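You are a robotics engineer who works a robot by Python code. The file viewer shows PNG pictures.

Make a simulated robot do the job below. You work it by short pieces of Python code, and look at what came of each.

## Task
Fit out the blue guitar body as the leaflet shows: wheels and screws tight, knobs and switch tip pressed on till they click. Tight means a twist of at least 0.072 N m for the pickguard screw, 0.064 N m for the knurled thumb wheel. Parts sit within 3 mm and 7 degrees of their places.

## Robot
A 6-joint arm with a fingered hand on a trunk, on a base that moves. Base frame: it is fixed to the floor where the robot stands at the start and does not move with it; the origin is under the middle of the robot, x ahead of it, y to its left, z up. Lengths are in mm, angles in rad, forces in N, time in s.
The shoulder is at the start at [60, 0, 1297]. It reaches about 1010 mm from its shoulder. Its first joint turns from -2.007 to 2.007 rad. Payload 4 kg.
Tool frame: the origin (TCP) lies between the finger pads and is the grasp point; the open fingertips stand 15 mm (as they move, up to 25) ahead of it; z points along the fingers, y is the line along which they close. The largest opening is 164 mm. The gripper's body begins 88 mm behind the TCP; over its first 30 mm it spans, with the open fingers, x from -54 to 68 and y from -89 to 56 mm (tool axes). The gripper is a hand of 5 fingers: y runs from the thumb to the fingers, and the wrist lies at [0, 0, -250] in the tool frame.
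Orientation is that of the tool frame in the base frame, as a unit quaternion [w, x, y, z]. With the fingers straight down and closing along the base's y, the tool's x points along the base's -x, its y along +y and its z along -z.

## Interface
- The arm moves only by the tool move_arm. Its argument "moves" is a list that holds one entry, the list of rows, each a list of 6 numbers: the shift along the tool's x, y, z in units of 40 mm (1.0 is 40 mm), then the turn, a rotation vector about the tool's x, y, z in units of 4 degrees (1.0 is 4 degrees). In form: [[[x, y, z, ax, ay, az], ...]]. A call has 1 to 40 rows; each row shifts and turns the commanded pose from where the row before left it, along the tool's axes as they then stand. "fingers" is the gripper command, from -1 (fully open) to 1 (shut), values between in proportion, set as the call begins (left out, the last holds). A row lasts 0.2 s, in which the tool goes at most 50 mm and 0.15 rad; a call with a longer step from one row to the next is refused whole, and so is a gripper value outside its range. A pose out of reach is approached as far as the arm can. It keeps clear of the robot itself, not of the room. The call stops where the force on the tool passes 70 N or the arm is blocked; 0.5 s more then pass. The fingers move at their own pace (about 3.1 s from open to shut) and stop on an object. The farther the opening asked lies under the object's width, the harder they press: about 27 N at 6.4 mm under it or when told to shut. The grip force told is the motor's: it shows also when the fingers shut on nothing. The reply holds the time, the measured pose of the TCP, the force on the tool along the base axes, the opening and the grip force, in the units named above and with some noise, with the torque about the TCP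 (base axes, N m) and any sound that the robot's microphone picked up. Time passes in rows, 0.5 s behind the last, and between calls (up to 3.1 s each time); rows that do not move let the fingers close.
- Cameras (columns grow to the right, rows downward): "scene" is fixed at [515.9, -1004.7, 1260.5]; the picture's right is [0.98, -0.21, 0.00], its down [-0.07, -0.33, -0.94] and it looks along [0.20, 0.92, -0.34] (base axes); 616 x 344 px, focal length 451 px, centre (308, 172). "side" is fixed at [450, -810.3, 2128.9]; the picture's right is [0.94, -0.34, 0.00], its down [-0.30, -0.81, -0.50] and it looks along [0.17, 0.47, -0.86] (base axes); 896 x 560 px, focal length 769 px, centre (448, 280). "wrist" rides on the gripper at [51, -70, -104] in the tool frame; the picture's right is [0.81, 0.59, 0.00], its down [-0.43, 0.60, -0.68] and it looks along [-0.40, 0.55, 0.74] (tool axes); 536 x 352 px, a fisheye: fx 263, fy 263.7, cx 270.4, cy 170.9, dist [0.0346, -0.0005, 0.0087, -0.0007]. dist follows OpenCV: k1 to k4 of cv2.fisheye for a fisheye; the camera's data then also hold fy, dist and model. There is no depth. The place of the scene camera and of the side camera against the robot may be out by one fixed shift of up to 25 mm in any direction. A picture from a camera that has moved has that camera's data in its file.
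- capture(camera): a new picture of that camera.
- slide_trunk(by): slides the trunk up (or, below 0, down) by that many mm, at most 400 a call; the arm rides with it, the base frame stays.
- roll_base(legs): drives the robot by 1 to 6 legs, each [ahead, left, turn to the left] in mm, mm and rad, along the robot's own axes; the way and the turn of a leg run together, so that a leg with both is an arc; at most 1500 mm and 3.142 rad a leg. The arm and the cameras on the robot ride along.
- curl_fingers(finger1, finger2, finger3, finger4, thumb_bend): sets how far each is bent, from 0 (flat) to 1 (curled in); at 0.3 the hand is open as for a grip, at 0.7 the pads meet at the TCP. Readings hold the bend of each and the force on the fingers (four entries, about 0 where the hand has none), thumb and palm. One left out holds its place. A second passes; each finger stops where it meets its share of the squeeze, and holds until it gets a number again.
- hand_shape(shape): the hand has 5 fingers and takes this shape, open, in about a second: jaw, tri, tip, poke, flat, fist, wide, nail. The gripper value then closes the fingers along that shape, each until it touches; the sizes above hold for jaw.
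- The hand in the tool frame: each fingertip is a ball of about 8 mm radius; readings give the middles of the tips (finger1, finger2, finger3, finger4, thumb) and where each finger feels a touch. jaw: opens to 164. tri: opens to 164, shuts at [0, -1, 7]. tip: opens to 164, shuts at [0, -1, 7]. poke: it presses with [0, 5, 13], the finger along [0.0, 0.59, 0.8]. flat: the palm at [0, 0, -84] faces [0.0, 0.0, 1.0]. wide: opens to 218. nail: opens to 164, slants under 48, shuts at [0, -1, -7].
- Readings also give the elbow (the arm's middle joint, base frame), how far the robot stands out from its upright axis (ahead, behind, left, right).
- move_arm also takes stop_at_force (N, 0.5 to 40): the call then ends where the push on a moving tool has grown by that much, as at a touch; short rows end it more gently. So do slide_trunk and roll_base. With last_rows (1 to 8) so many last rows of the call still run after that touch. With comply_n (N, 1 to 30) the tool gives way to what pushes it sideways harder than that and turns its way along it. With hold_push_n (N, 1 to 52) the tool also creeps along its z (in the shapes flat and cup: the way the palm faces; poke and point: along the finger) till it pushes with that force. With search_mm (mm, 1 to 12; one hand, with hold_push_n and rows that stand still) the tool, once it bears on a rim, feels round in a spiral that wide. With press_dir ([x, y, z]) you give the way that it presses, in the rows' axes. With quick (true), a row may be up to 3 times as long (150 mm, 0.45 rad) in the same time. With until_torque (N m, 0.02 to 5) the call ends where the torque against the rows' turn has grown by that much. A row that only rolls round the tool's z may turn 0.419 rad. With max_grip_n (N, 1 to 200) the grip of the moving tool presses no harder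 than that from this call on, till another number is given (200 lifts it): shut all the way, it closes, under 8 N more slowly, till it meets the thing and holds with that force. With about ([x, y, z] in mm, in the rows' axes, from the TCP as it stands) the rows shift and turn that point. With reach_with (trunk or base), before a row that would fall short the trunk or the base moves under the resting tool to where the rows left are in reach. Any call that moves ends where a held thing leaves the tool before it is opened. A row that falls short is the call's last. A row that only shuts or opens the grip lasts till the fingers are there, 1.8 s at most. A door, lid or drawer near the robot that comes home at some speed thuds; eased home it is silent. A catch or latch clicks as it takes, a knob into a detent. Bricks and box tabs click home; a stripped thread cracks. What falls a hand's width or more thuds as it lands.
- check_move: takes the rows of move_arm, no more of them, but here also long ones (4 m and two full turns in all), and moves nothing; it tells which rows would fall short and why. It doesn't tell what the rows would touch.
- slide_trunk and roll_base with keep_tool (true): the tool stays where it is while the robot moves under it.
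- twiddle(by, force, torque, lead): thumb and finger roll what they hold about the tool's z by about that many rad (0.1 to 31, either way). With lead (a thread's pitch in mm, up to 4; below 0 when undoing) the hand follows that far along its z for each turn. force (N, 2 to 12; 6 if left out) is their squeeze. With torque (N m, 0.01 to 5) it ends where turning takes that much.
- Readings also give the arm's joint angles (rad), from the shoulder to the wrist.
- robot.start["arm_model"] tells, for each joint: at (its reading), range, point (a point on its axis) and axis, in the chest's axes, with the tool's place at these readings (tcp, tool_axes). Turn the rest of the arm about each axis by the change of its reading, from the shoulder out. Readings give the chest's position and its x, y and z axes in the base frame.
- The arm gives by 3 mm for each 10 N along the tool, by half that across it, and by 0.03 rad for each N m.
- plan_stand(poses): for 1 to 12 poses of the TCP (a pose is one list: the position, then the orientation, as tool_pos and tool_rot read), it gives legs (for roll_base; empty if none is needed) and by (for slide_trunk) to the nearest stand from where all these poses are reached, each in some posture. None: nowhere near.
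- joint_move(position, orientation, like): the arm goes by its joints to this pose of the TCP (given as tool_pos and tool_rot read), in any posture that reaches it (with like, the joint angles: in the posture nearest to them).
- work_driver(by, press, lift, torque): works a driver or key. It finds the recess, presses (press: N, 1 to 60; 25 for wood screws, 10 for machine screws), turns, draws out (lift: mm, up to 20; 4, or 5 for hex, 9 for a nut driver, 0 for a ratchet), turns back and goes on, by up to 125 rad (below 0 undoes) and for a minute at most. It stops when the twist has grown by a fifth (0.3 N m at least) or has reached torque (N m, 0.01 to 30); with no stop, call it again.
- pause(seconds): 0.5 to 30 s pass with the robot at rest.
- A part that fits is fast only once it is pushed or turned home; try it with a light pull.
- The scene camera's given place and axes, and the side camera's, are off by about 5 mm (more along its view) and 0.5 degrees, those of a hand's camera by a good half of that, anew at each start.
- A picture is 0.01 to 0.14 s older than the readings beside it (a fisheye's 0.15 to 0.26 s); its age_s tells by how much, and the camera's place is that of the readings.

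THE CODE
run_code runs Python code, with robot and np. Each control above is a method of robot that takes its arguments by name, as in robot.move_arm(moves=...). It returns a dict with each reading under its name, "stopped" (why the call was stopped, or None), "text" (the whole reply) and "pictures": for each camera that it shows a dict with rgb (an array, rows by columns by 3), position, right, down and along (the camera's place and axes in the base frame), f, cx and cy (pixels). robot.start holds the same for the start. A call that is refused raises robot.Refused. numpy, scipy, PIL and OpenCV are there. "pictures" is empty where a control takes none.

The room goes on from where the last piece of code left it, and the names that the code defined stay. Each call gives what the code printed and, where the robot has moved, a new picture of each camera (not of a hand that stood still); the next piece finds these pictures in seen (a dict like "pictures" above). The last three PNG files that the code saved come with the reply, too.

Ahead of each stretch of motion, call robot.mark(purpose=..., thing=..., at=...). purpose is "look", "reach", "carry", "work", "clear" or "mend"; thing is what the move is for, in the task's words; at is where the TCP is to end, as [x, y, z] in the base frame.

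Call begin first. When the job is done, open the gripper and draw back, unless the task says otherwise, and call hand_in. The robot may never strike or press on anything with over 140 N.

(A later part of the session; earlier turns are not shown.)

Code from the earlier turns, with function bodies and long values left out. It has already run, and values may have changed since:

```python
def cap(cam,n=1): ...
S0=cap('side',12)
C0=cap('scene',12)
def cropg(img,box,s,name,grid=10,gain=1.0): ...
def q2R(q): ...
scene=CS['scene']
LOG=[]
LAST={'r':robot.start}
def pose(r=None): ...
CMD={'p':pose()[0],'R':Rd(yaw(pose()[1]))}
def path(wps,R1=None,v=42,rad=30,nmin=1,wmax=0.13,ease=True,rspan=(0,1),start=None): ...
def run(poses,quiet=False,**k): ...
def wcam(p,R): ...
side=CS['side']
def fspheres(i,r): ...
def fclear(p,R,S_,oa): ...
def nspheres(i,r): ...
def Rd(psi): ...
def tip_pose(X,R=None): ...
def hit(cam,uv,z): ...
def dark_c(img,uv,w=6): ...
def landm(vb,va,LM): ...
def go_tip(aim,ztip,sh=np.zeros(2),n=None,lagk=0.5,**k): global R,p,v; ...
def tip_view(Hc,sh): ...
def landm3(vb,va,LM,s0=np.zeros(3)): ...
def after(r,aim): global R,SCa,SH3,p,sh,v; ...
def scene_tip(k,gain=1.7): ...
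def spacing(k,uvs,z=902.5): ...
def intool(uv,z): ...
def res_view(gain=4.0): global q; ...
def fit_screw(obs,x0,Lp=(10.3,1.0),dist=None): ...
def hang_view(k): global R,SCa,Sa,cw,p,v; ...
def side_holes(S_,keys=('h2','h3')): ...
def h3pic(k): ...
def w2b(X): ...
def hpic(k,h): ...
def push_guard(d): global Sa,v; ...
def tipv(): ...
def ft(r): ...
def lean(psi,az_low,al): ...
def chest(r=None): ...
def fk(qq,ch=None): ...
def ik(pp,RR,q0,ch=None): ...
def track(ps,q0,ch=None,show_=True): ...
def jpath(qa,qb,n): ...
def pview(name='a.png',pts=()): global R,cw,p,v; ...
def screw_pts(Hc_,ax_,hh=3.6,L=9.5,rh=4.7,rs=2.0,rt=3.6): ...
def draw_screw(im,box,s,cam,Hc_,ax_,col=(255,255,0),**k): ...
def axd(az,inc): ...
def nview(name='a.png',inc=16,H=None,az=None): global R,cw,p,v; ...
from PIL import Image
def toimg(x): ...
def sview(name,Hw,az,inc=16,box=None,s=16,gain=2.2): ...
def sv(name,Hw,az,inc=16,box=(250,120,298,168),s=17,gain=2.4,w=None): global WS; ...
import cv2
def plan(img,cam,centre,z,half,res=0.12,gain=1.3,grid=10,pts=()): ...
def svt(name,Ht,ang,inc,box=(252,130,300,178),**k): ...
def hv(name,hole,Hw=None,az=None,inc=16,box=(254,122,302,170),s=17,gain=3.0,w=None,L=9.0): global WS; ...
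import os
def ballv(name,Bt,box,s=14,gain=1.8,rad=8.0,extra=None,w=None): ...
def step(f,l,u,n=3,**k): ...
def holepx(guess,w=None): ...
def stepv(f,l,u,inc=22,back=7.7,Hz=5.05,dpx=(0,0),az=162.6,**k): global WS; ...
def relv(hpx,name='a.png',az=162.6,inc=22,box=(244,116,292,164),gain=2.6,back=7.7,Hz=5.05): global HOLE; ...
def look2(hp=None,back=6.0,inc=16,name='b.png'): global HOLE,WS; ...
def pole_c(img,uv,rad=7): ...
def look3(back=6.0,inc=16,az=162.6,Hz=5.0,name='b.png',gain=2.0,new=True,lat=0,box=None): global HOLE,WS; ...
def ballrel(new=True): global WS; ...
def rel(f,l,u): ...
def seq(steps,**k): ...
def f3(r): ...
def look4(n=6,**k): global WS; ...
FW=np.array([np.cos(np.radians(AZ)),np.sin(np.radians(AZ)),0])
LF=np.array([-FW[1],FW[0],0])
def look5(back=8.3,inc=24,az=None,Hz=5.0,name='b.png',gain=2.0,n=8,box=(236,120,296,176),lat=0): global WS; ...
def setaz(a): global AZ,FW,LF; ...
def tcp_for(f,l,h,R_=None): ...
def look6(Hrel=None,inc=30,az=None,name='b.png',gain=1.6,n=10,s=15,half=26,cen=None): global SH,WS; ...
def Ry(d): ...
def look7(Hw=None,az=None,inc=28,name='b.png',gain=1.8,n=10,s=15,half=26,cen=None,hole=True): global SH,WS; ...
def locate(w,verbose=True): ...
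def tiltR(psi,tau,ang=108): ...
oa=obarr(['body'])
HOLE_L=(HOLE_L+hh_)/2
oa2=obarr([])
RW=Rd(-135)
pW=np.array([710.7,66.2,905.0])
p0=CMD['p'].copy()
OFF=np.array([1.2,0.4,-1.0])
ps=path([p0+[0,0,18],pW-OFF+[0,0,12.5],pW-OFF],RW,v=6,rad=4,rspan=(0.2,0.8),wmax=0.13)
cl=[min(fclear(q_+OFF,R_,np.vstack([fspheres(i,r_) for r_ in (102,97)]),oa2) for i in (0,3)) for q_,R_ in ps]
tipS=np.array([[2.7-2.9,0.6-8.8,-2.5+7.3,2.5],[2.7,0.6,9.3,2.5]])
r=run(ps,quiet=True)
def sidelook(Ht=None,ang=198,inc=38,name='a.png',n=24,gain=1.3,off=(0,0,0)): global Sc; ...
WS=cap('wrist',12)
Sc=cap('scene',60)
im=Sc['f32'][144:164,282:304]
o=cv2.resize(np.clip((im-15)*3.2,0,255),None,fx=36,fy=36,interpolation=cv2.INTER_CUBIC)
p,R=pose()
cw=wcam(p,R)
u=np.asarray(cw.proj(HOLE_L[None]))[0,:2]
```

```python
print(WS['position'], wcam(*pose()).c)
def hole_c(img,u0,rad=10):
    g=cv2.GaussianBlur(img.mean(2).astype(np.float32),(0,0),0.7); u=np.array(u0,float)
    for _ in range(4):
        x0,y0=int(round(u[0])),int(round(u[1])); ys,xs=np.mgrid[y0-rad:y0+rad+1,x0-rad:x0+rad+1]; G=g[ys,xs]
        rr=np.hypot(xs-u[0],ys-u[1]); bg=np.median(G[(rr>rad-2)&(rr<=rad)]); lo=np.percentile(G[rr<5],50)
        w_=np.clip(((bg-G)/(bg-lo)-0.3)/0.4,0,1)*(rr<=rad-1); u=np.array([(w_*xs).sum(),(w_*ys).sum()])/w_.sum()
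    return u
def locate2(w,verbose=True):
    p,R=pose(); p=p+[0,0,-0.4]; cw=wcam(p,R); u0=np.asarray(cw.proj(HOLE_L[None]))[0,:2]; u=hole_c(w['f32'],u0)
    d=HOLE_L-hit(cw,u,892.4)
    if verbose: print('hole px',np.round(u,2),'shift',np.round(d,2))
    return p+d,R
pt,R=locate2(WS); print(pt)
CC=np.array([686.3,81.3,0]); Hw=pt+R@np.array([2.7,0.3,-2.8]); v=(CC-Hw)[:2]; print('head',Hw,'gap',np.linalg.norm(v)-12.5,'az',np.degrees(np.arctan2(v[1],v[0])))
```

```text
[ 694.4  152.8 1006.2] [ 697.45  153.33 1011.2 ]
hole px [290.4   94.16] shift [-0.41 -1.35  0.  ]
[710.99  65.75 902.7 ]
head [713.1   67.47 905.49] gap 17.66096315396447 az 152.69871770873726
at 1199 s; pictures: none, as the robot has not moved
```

```python
print(WS['r']['tool_pos'])
setaz(153); CMD['p']=np.array([710.2,66.3,904.6])
robot.mark(purpose="mend", thing="pickguard screw 4, wiped upright on the cover's edge", at=[698,73,909])
def wstate(n=6,img=True):
    global WS
    WS=cap('wrist',n); r=WS['r']; LAST['r']=dict(LAST['r'],**{k:r[k] for k in ('tool_pos','tool_rot') if k in r})
    pt,R=locate2(WS,False); Hw=pt+R@np.array([2.7,0.3,-2.8]); v=(CC-Hw)[:2]
    l=LAST['r']
    print('tcp',np.round(pt,1),'gap %.1f az %.0f'%(np.linalg.norm(v)-12.5,np.degrees(np.arctan2(v[1],v[0]))),'open',l['finger_gap'],'ff',l['finger forces'][:5],'touch',l.get('touch'),'tips',[l['fingertips'][i] for i in (1,2,4)])
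    if img: cropg(WS['f32'],(256,130,300,174),16,'b.png',grid=4,gain=3.0)
    return pt,R
r=seq([(1.5,0,0)]*4+[(0.6,0,0.3)]*2)
pt,R=wstate()
```

```text
Traceback (most recent call last):
  File "code578", line 1, in <module>
    print(WS['r']['tool_pos'])
          ~~~~~~~^^^^^^^^^^^^
KeyError: 'tool_pos'
at 1199 s; pictures: none, as the robot has not moved
```

```python
setaz(153); CMD_OLD=CMD['p'].copy()
robot.mark(purpose="mend", thing="pickguard screw 4, wiped upright on the cover's edge", at=[698,73,909])
def wstate(n=6,img=True):
    global WS
    WS=cap('wrist',n)
    pt,R=locate2(WS,False); Hw=pt+R@np.array([2.7,0.3,-2.8]); v=(CC-Hw)[:2]
    l=LAST['r']
    print('tcp',np.round(pt,1),'gap %.1f az %.0f'%(np.linalg.norm(v)-12.5,np.degrees(np.arctan2(v[1],v[0]))),'open',l['finger_gap'],'ff',l['finger forces'][:5],'touch',l.get('touch'),'tips',[l['fingertips'][i] for i in (1,2,4)])
    if img: cropg(WS['f32'],(256,130,300,174),16,'b.png',grid=4,gain=3.0)
    return pt,R
r=seq([(1.3,0,-0.4)]*4)
pt,R=wstate()
```

```text
1200.5 [705.5, 69.1, 901.7] F [0.0, 0.8, 0.8] ff [0.0, 2.8, 0.0, 0.2, 1.9, 0.0] tip [-97.4, -31.8, 1.0] touch [None, [4.3, 3.0, -3.2], None, None, [2.5, -4.7, -4.9]] None
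tcp [707.5  68.4 901.3] gap 13.4 az 154 open 4.8 ff [0.0, 2.8, 0.0, 0.2, 1.9] touch [None, [4.3, 3.0, -3.2], None, None, [2.5, -4.7, -4.9]] tips [[5.3, 7.7, -7.6], [-4.7, 5.7, -8.8], [-0.4, -8.5, -9.3]]
at 1200 s; pictures: scene, wrist, side, b.png
```

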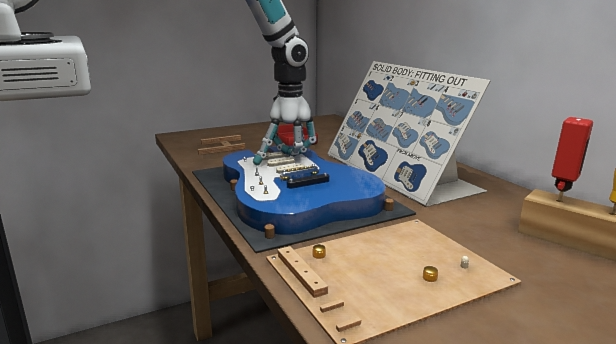

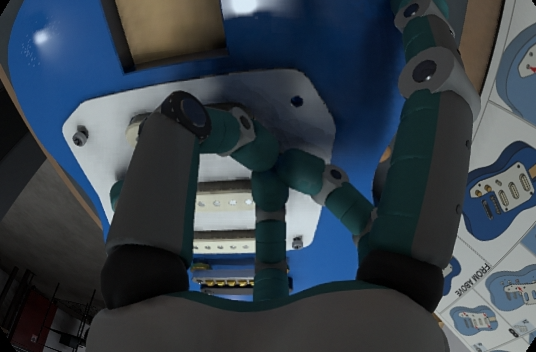

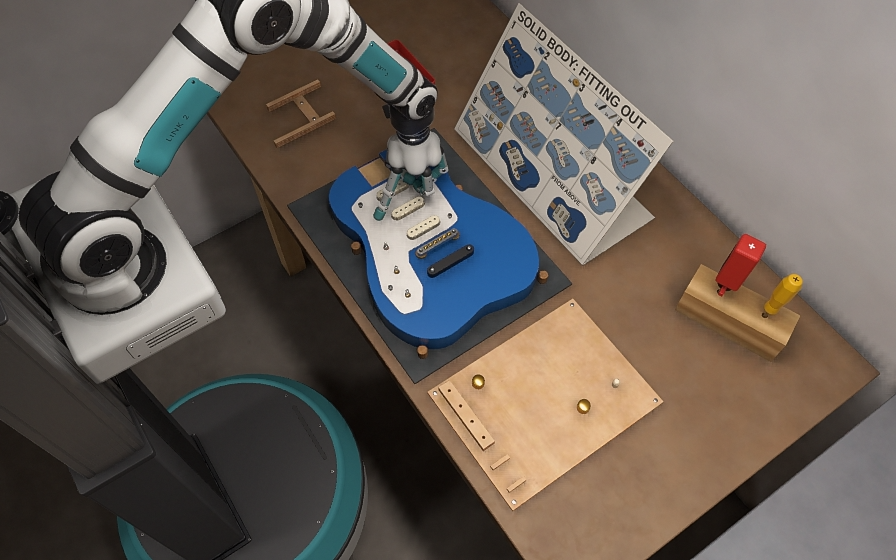

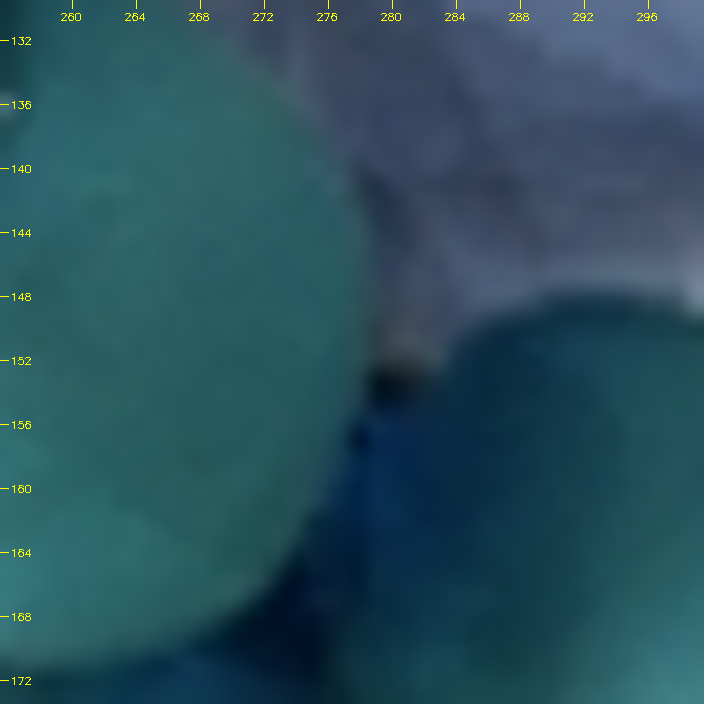

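```python
r=seq([(0.9,0,0.4),(0.9,0,0.5),(0.85,0,0.6),(0.85,0,0.7)])
pt,R=wstate()
```

```text
1201.5 [701.6, 70.0, 903.5] F [-0.2, 1.0, -0.2] ff [0.1, 2.8, 0.1, 0.0, 1.9, 0.0] tip [-97.4, -31.8, 1.0] touch [None, [4.0, 2.7, -2.7], None, None, [1.5, -3.3, -5.3]] None
tcp [703.8  69.8 903.1] gap 9.5 az 154 open 4.8 ff [0.1, 2.8, 0.1, 0.0, 1.9] touch [None, [4.0, 2.7, -2.7], None, None, [1.5, -3.3, -5.3]] tips [[5.3, 7.7, -7.6], [-4.7, 5.7, -8.8], [-0.4, -8.5, -9.3]]
at 1202 s; pictures: scene, wrist, side, b.png
```

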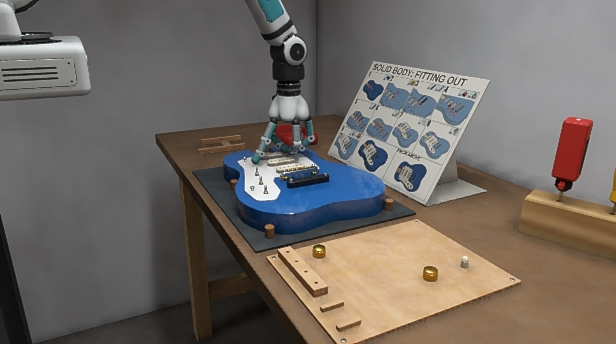

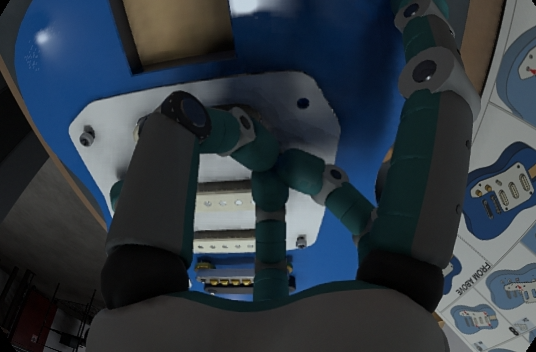

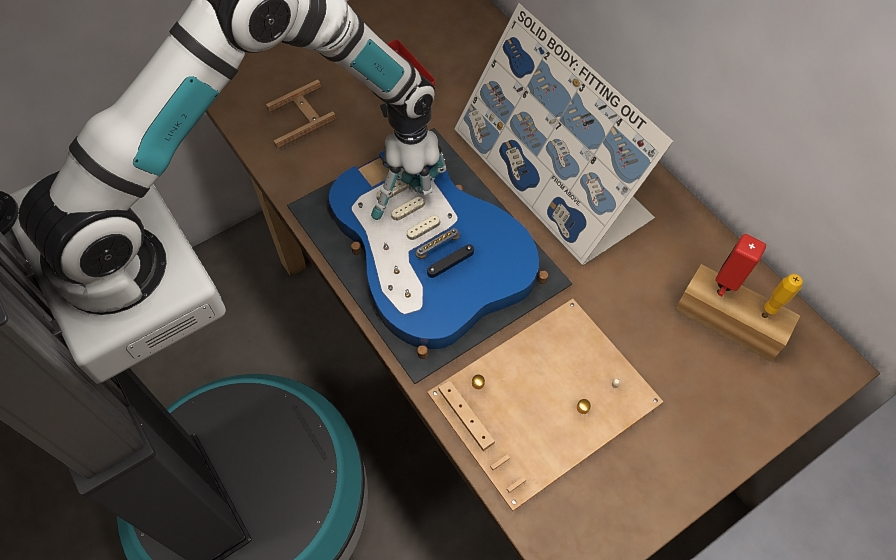

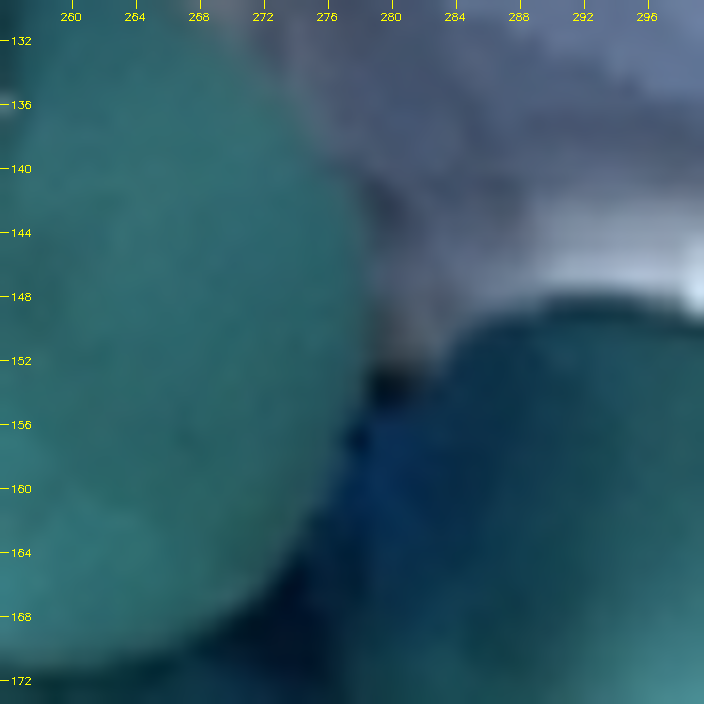

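```python
r=seq([(0.8,0,0.3)]*3)
pt,R=wstate()
```

```text
1202.5 [701.8, 70.7, 905.7] F [-0.5, 0.2, 0.0] ff [0.0, 2.8, 0.0, 0.0, 1.9, 0.1] tip [-97.4, -31.8, 1.0] touch [None, [3.9, 2.6, -2.9], None, None, [1.4, -4.1, -5.5]] None
tcp [702.1  71.7 905.3] gap 7.1 az 156 open 4.8 ff [0.0, 2.8, 0.0, 0.0, 1.9] touch [None, [3.9, 2.6, -2.9], None, None, [1.4, -4.1, -5.5]] tips [[5.3, 7.7, -7.6], [-4.7, 5.7, -8.8], [-0.4, -8.5, -9.3]]
at 1203 s; pictures: scene, wrist, side, b.png
```

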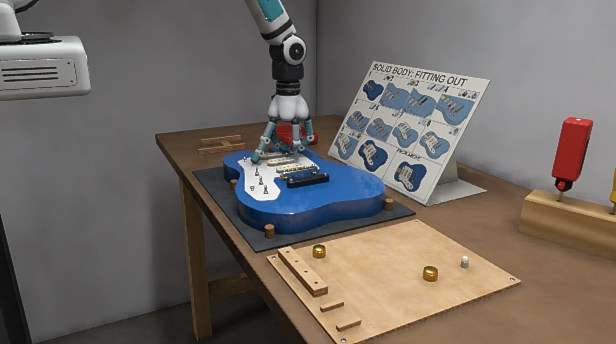

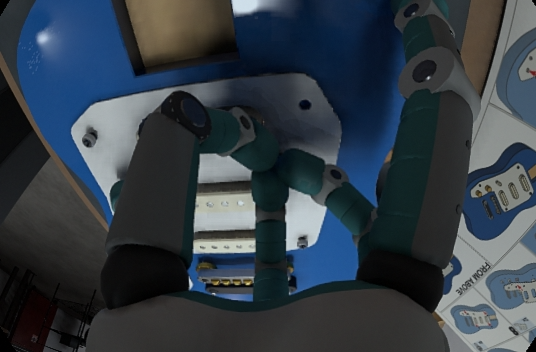

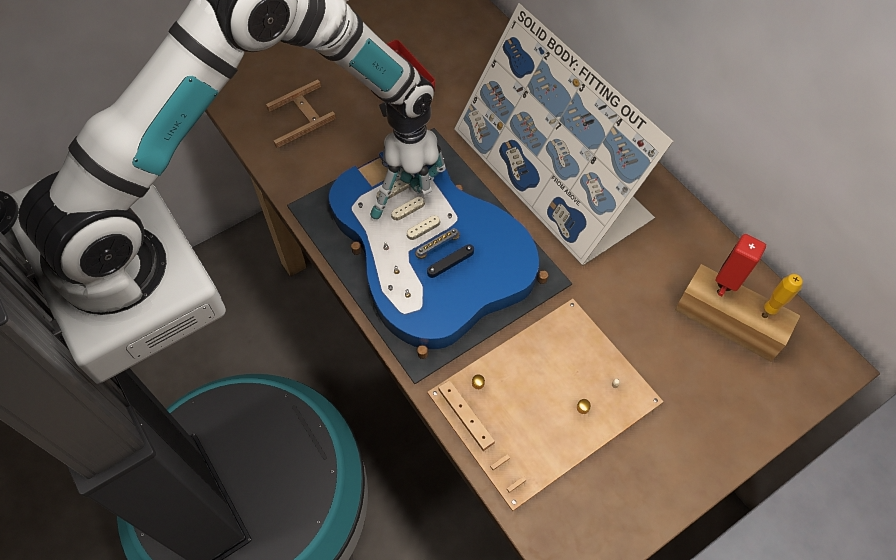

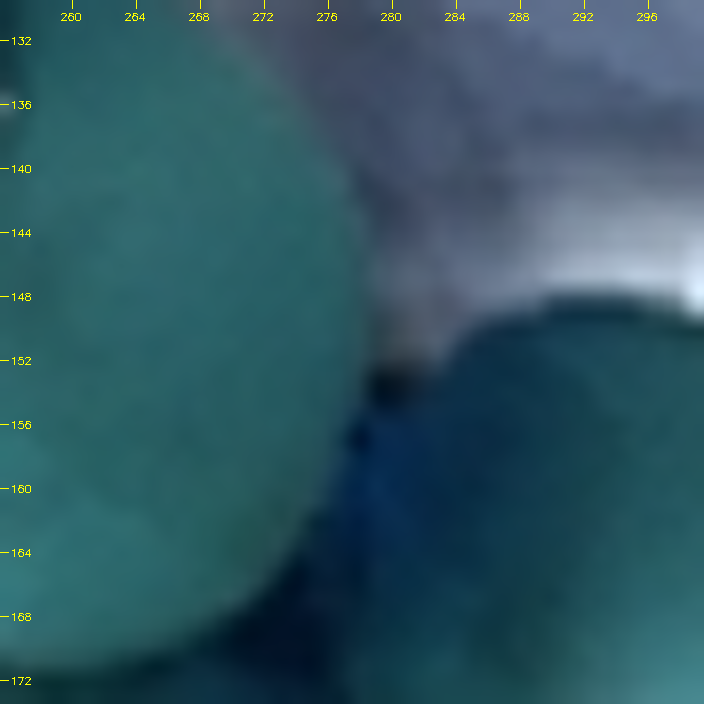

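```python
robot.mark(purpose="look", thing="pickguard screw 4, its slant in the pinch", at=[708,74,940])
p0=CMD['p'].copy()
ps=path([p0-4*FW+[0,0,3],np.array([707,76,942.])],RW,v=9,rad=3)
r=run(ps,quiet=True); print(r['t'],r['tool_pos'],r['stopped'],r['finger_gap'],r['finger forces'],r.get('touch'))
sidelook((2.7,0.3,-2.8),198,60,off=(0.8,-0.5,-0.4),gain=1.8,n=40)
```

```text
1204.3 [707.6, 76.8, 939.4] None 4.8 [0.0, 2.9, 0.1, 0.0, 2.0, 0.0] [None, [4.1, 2.8, -3.4], None, None, [1.7, -3.7, -4.8]]
at 1204 s; pictures: scene, wrist, side, a.png
```

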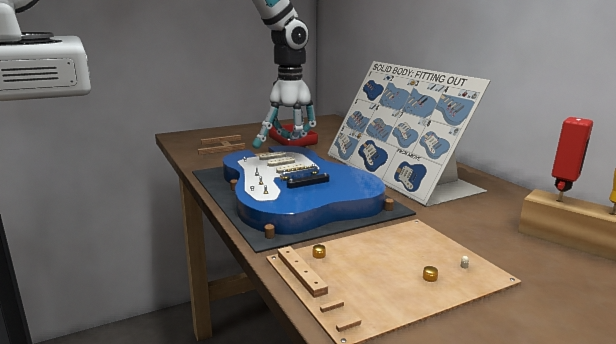

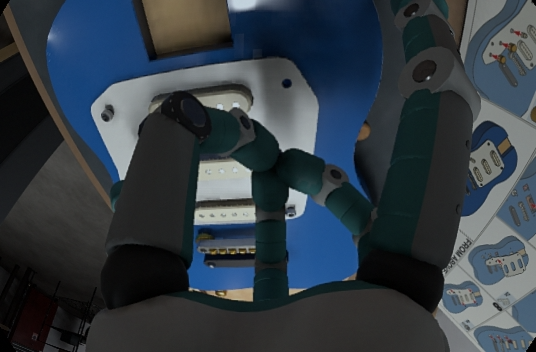

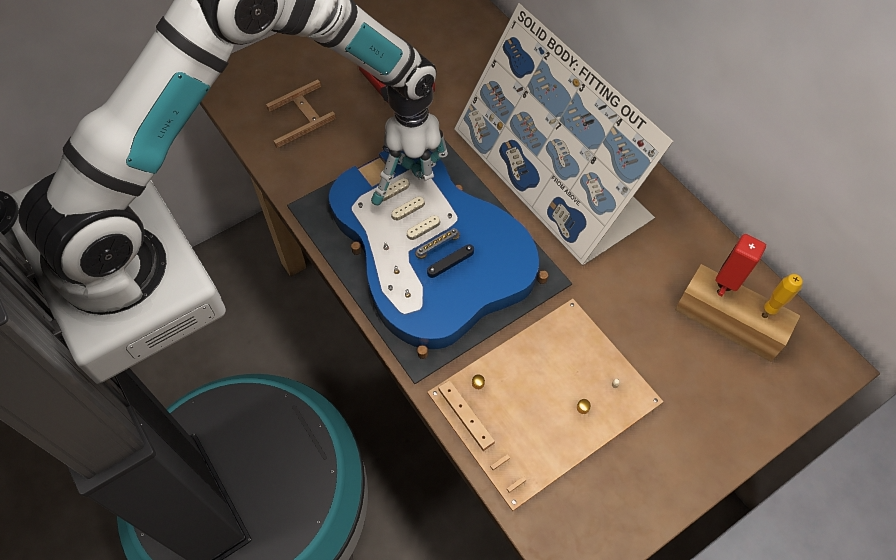

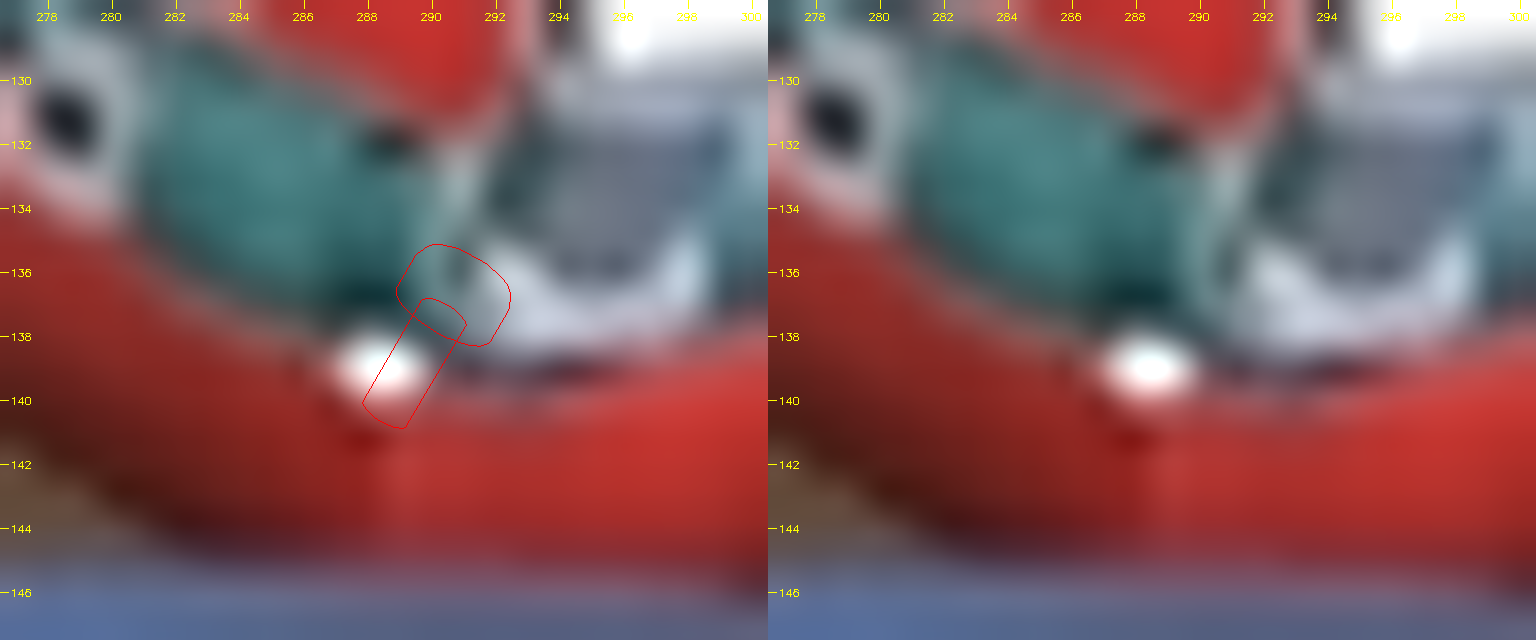

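```python
for nm in ('C0','C1','C2','C3','C8','Cx','C_now','SC','SC2','SC3','SCa'):
    d=globals()[nm]; print(nm,d['f32'].shape,np.round(d['f32'][139,288]),np.round(d['f32'][142,294]))
box=(277,127,301,147)
ims=[]
for d in (C0,Sc):
    cropg(d['f32'],box,32,'tmp.png',grid=2,gain=1.8); ims.append(np.array(Image.open('tmp.png').convert('RGB')))
os.remove('tmp.png'); Image.fromarray(np.hstack(ims)).save('a.png')
```

```text
C0 (344, 616, 3) [113.  30.  26.] [108.  30.  28.]
C1 (344, 616, 3) [111.  28.  26.] [107.  30.  27.]
C2 (344, 616, 3) [113.  30.  27.] [108.  31.  28.]
C3 (344, 616, 3) [114.  30.  27.] [109.  31.  28.]
C8 (344, 616, 3) [102.  40.  39.] [108.  30.  28.]
Cx (344, 616, 3) [96. 40. 40.] [19. 35. 44.]
C_now (344, 616, 3) [112.  29.  27.] [108.  30.  27.]
SC (344, 616, 3) [32. 26. 24.] [57. 56. 52.]
SC2 (344, 616, 3) [90. 23. 20.] [19. 17. 17.]
SC3 (344, 616, 3) [46. 11.  7.] [41. 14. 11.]
SCa (344, 616, 3) [113.  30.  27.] [108.  30.  27.]
at 1204 s; pictures: a.png
```

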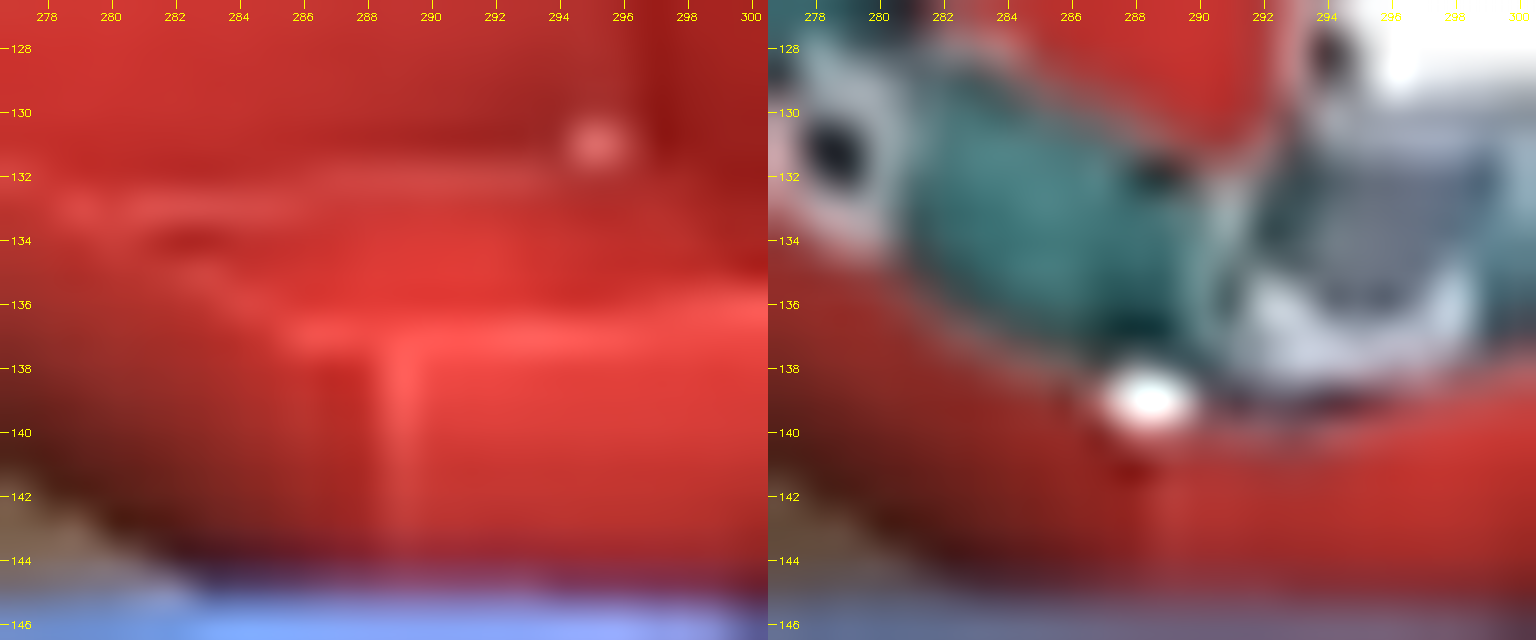

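```python
WS=cap('wrist',12); pt,R=locate2(WS); print(pt,pose()[0])
Y=Sc['f32']@np.array([0.299,0.587,0.114])
print('   ',np.arange(284,294))
for y in range(135,143): print(y,np.round(Y[y,284:294]).astype(int),np.round(Sc['f32'][y,284:294,0]-Sc['f32'][y,284:294,1]).astype(int))
SO=np.array([-0.9,-0.3])
sp=lambda t:np.round(np.asarray(scene.proj((pt+R@np.array(t,float))[None]))[0,:2]+SO,2)
print('thumb',sp([-0.4,-8.5,-9.3]),'head',sp([2.9,-0.3,-3]))
def tipt(H,ang,inc,L=11.8):
    return np.array(H)+L*np.array([np.sin(np.radians(ang))*np.cos(np.radians(inc)),np.cos(np.radians(ang))*np.cos(np.radians(inc)),np.sin(np.radians(inc))])
for inc in (30,38,45,52,60): print(inc,[tuple(sp(tipt((2.9,-0.3,-3),ang,inc))) for ang in (180,198,215)])
```

```text
hole px [286.27  82.98] shift [ 1.76 -1.38  0.  ]
[709.36  75.42 939.  ] [707.6  76.8 939.4]
    [284 285 286 287 288 289 290 291 292 293]
135 [53 59 57 47 48 51 74 63 73 61] [-27 -29 -29 -27 -27 -25 -19 -12  -8  -7]
136 [ 45  49  50  39  37  45  68  56 105 104] [-16 -22 -23 -23 -23 -23 -19 -11  -6  -5]
137 [ 48  44  41  30  27  34  62  72  92 111] [  5  -4 -11 -14 -16 -18 -16 -10  -6  -5]
138 [ 54  56  52  47  78  66  46  63  83 102] [32 22 13  4 -3 -8 -9 -5 -3 -2]
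139 [ 43  46  46  82 192 169  69  42  52  51] [51 47 40 29 18 12 11 11  9  9]
140 [40 42 42 45 82 82 59 58 59 53] [55 57 55 48 41 39 39 38 32 31]
141 [36 37 39 37 36 51 50 51 50 50] [52 56 58 58 57 59 61 60 55 55]
142 [33 35 38 38 40 53 51 50 48 48] [46 51 56 59 62 66 69 68 67 67]
thumb [287.56 134.  ] head [291.01 136.59]
30 [(np.float64(287.69), np.float64(138.26)), (np.float64(287.15), np.float64(138.57)), (np.float64(286.98), np.float64(138.89))]
38 [(np.float64(288.0), np.float64(138.83)), (np.float64(287.51), np.float64(139.12)), (np.float64(287.35), np.float64(139.41))]
45 [(np.float64(288.31), np.float64(139.3)), (np.float64(287.87), np.float64(139.55)), (np.float64(287.74), np.float64(139.82))]
52 [(np.float64(288.67), np.float64(139.72)), (np.float64(288.28), np.float64(139.95)), (np.float64(288.17), np.float64(140.18))]
60 [(np.float64(289.12), np.float64(140.15)), (np.float64(288.8), np.float64(140.33)), (np.float64(288.71), np.float64(140.52))]
at 1204 s; pictures: none, as the robot has not moved
```

```python
cw=wcam(pt,R)
TIPT=tipt((2.9,-0.3,-3),192,41); print(TIPT)
def ins_pose(th,tau,fwd=1.0,z=-2.7,ang=180):
    R_=tiltR(th-270,-tau,ang); a=R_@(TIPT-np.array([2.9,-0.3,-3]))/11.8; f=a*[1,1,0]/np.linalg.norm(a[:2])
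    return HOLE_L+fwd*f+[0,0,z]-R_@TIPT,R_,a
pts=[]
for th in (72,80,88):
    p_,R_,a=ins_pose(th,17)
    sp_=[p_+R_@np.array(t) for t in ([93.1,-30.3,3.5],[-97.4,-31.8,1.0],[-112,-36,-10])]
    print(th,np.round(p_,1),'az',round(np.degrees(np.arctan2(a[1],a[0]))),'inc',round(np.degrees(-np.arcsin(a[2]))),np.round(sp_,0).tolist(),[fclear(p_,R_,nspheres(i,9),oa) for i in (4,1,2)], 'thumb joint',np.round(p_+R_@np.array([0,-28.5,-12]),0))
    pts+=[(q[0],q[1],9) for q in sp_]
Image.fromarray(plan(WS['f32'],cw,(690,120),890.1,100,res=0.2,gain=2.2,grid=20,pts=pts)).save('a.png')
Image.fromarray(plan(S0['f32'],side,(720,110),890.1,130,res=0.27,gain=1.3,grid=20,pts=pts)).save('b.png')
```

```text
[ 1.05 -9.01  4.74]
72 [712.6  91.2 896.9] az 89 inc 57 [[810.0, 89.0, 885.0], [629.0, 150.0, 887.0], [618.0, 161.0, 896.0]] [(14.7, 'pk1'), (9.2, 'pk1'), (-2.4, 'pk1')] thumb joint [722. 120. 900.]
80 [713.4  90.8 896.9] az 97 inc 57 [[810.0, 102.0, 885.0], [623.0, 137.0, 887.0], [610.0, 147.0, 896.0]] [(14.2, 'pk1'), (10.9, 'pk1'), (-1.6, 'pk1')] thumb joint [719. 121. 900.]
88 [714.3  90.5 896.9] az 105 inc 57 [[808.0, 115.0, 885.0], [618.0, 124.0, 887.0], [604.0, 132.0, 896.0]] [(13.6, 'pk1'), (12.5, 'pk1'), (-0.6, 'pk1')] thumb joint [715. 121. 900.]
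at 1204 s; pictures: a.png, b.png
```

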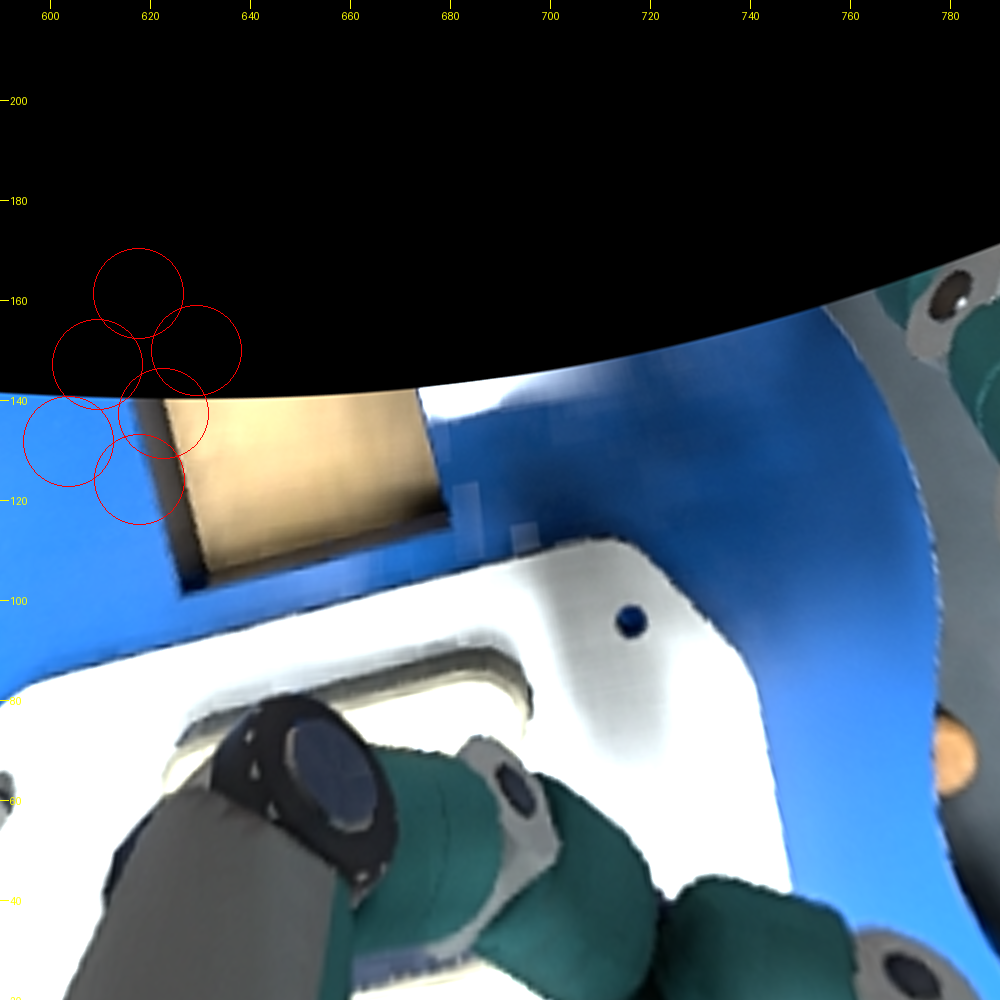

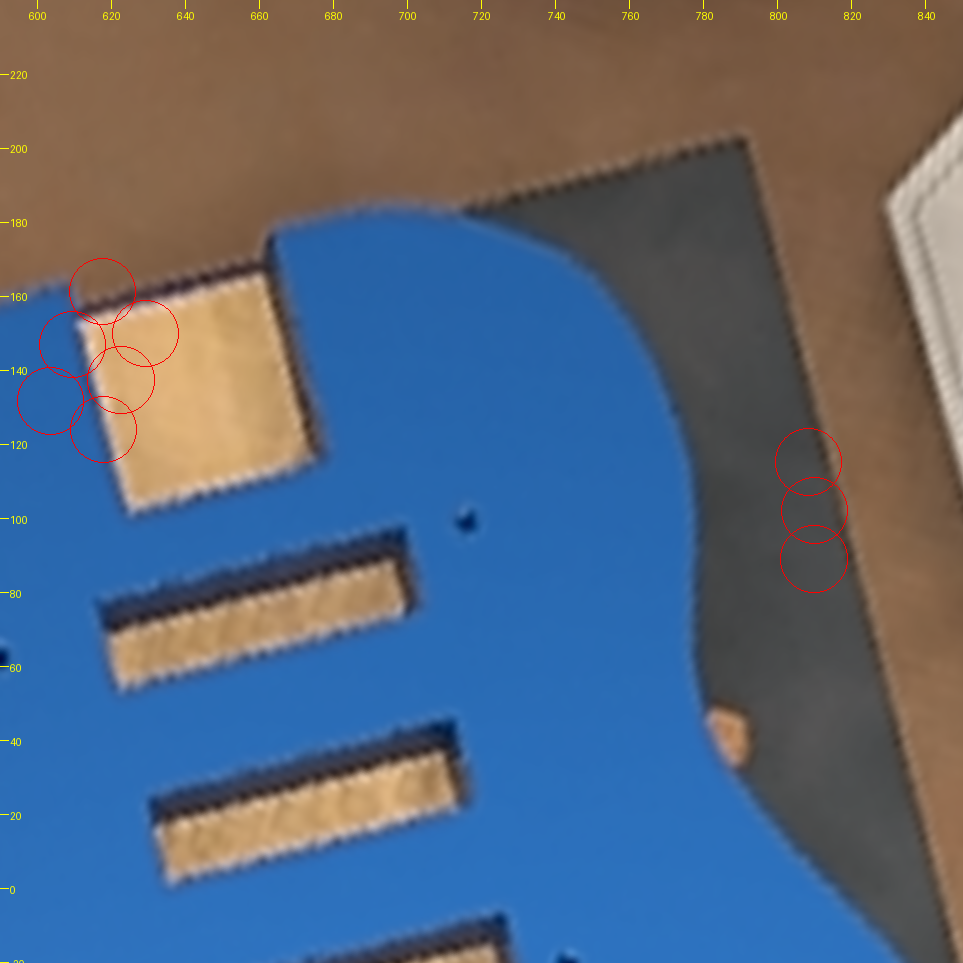

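```python
pI,RI,aI=ins_pose(72,16); print(pI,aI)
robot.mark(purpose="carry", thing="pickguard screw 4, to its hole", at=[float(x) for x in np.round(pI)])
OFF=np.array([1.5,-0.5,-2.5])
ps=path([pI-OFF+[0,0,38]],RI,v=8,wmax=0.12)
r=run(ps+[ps[-1]],quiet=True); RP=RI; print(len(ps),r['t'],r['tool_pos'],r['stopped'],r['finger_gap'],r['finger forces'],r.get('touch'),r['joint angles'])
WS=cap('wrist',12)
p,R=pose(); print('hole px',np.asarray(wcam(p,R).proj(HOLE_L[None])))
sidelook((2.9,-0.3,-3),192,41,off=(0.8,-0.5,-0.4),gain=1.8,n=40)
```

```text
[712.58  91.06 896.74] [ 0.01  0.55 -0.83]
12 1207.0 [712.4, 93.6, 935.2] None 4.8 [0.1, 2.8, 0.1, 0.0, 1.9, 0.0] [None, [4.2, 2.9, -2.4], None, None, [0.8, -3.6, -4.7]] [-0.258, 0.988, 0.0, 1.443, -0.232, 0.927, 2.543]
hole px [[259.    95.94]]
at 1207 s; pictures: scene, wrist, side, a.png
```

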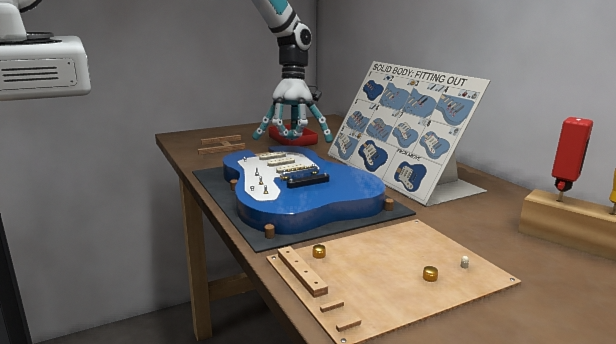

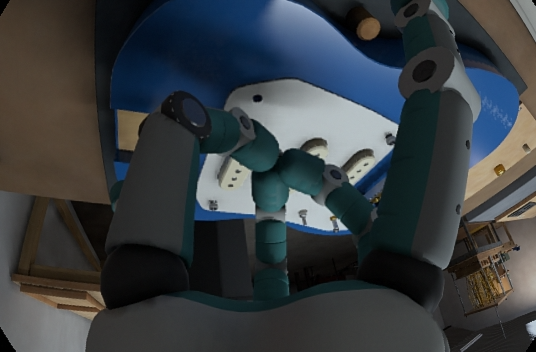

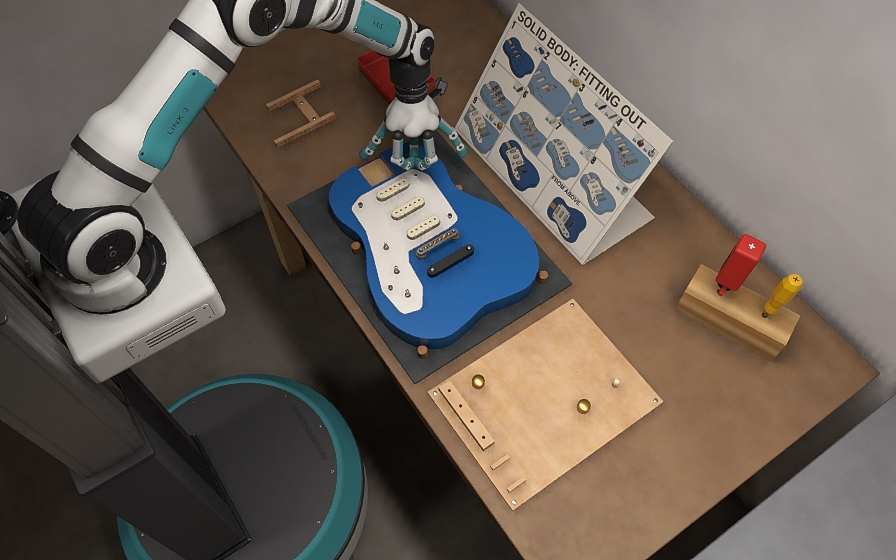

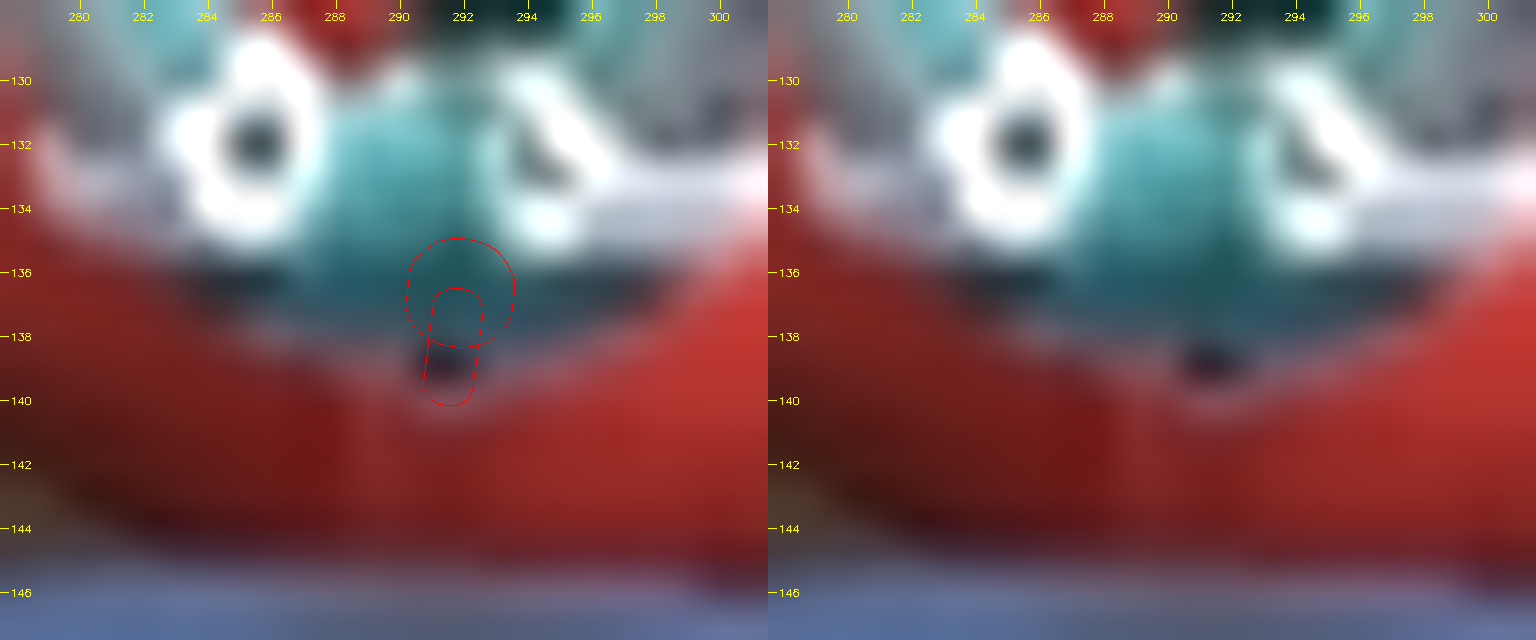

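```python
pt1,R1_=np.array([709.36,75.42,939.0]),q2R([l for l in LOG if abs(l.get('t',0)-1204.3)<0.05][0]['tool_rot'])
pt,R=locate2(WS); print(pt)
Y=Sc['f32']@np.array([0.299,0.587,0.114])
print('   ',np.arange(287,296))
for y in range(136,143): print(y,np.round(Y[y,287:296]).astype(int))
def spx(p_,R_,t): return np.asarray(scene.proj((p_+R_@np.array(t,float))[None]))[0,:2]+SO
for ang in (185,192,200):
  for inc in (33,38,43):
    t=tipt((2.9,-0.3,-3),ang,inc); print(ang,inc,np.round(t,1),np.round(spx(pt1,R1_,t),2),np.round(spx(pt,R,t),2))
print([np.round(spx(pt,R,t),1) for t in LAST['r']['fingertips']])
cropg(WS['f32'],(244,86,272,110),28,'b.png',grid=2,gain=2.0)
```

```text
hole px [256.94  97.62] shift [ 1.49 -0.58  0.  ]
[713.89  93.02 934.8 ]
    [287 288 289 290 291 292 293 294 295]
136 [54 46 44 43 40 39 49 57 52]
137 [43 43 42 41 39 40 41 41 39]
138 [49 47 46 47 39 43 45 45 47]
139 [36 45 52 50 27 33 52 55 57]
140 [30 34 44 44 50 52 49 47 49]
141 [29 30 39 37 38 38 39 40 42]
142 [28 30 37 37 34 34 38 40 41]
185 33 [  2.  -10.2   3.4] [287.62 138.56] [292.2  139.08]
185 38 [ 2.1 -9.6  4.3] [287.83 138.91] [292.18 139.41]
185 43 [ 2.1 -8.9  5. ] [288.06 139.24] [292.17 139.71]
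192 33 [  0.8 -10.    3.4] [287.41 138.68] [291.73 139.07]
192 38 [ 1.  -9.4  4.3] [287.63 139.02] [291.74 139.39]
192 43 [ 1.1 -8.7  5. ] [287.88 139.34] [291.76 139.7 ]
200 33 [-0.5 -9.6  3.4] [287.24 138.82] [291.21 139.05]
200 38 [-0.3 -9.   4.3] [287.47 139.15] [291.25 139.37]
200 43 [-0.1 -8.4  5. ] [287.73 139.46] [291.3  139.68]
[array([327.7, 140.3]), array([292.8, 134.7]), array([289. , 134.2]), array([255.9, 137. ]), array([291.3, 134.1])]
at 1207 s; pictures: b.png
```

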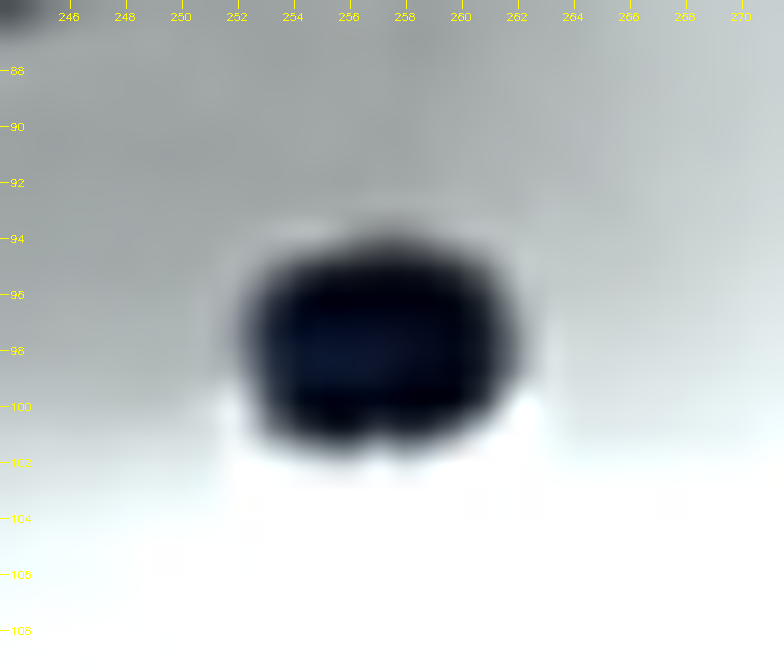

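```python
TIPT=tipt((2.9,-0.3,-3),197,36)
pI,RI,aI=ins_pose(72,16,fwd=1.0); print(TIPT,pI,aI); setaz(np.degrees(np.arctan2(aI[1],aI[0])))
W_ref=WS; P_ref=(pt.copy(),R.copy())
OFF=pt-CMD['p']; print(OFF)
ps=path([pI-OFF+[0,0,14.5]],RI,v=6)
r=run(ps+[ps[-1]],quiet=True); print(r['t'],r['tool_pos'],r['stopped'],r['finger_gap'],r['finger forces'],r.get('touch'))
WS=cap('wrist',10); pt,R=locate2(WS)
def tiprel(pt,R):
    v=pt+R@TIPT-HOLE_L; return np.round([v@FW,v@LF,v[2]],2)
print('tip (fwd,left,up)',tiprel(pt,R))
cropg(WS['f32'],(200,70,330,170),8,'b.png',grid=10,gain=1.3)
```

```text
[ 0.11 -9.43  3.94] [713.18  90.17 896.08] [-0.05  0.63 -0.78]
[ 2.82  1.46 -2.44]
1209.1 [710.8, 91.1, 911.4] None 1.5 [0.0, 0.0, 0.1, 0.0, 2.5, 0.1] [None, None, None, None, [4.1, -2.9, -1.0]]
hole px [258.73 123.05] shift [ 3.03 -0.51  0.  ]
tip (fwd,left,up) [ 1.42 -0.61 12.24]
at 1209 s; pictures: scene, wrist, side, b.png
```

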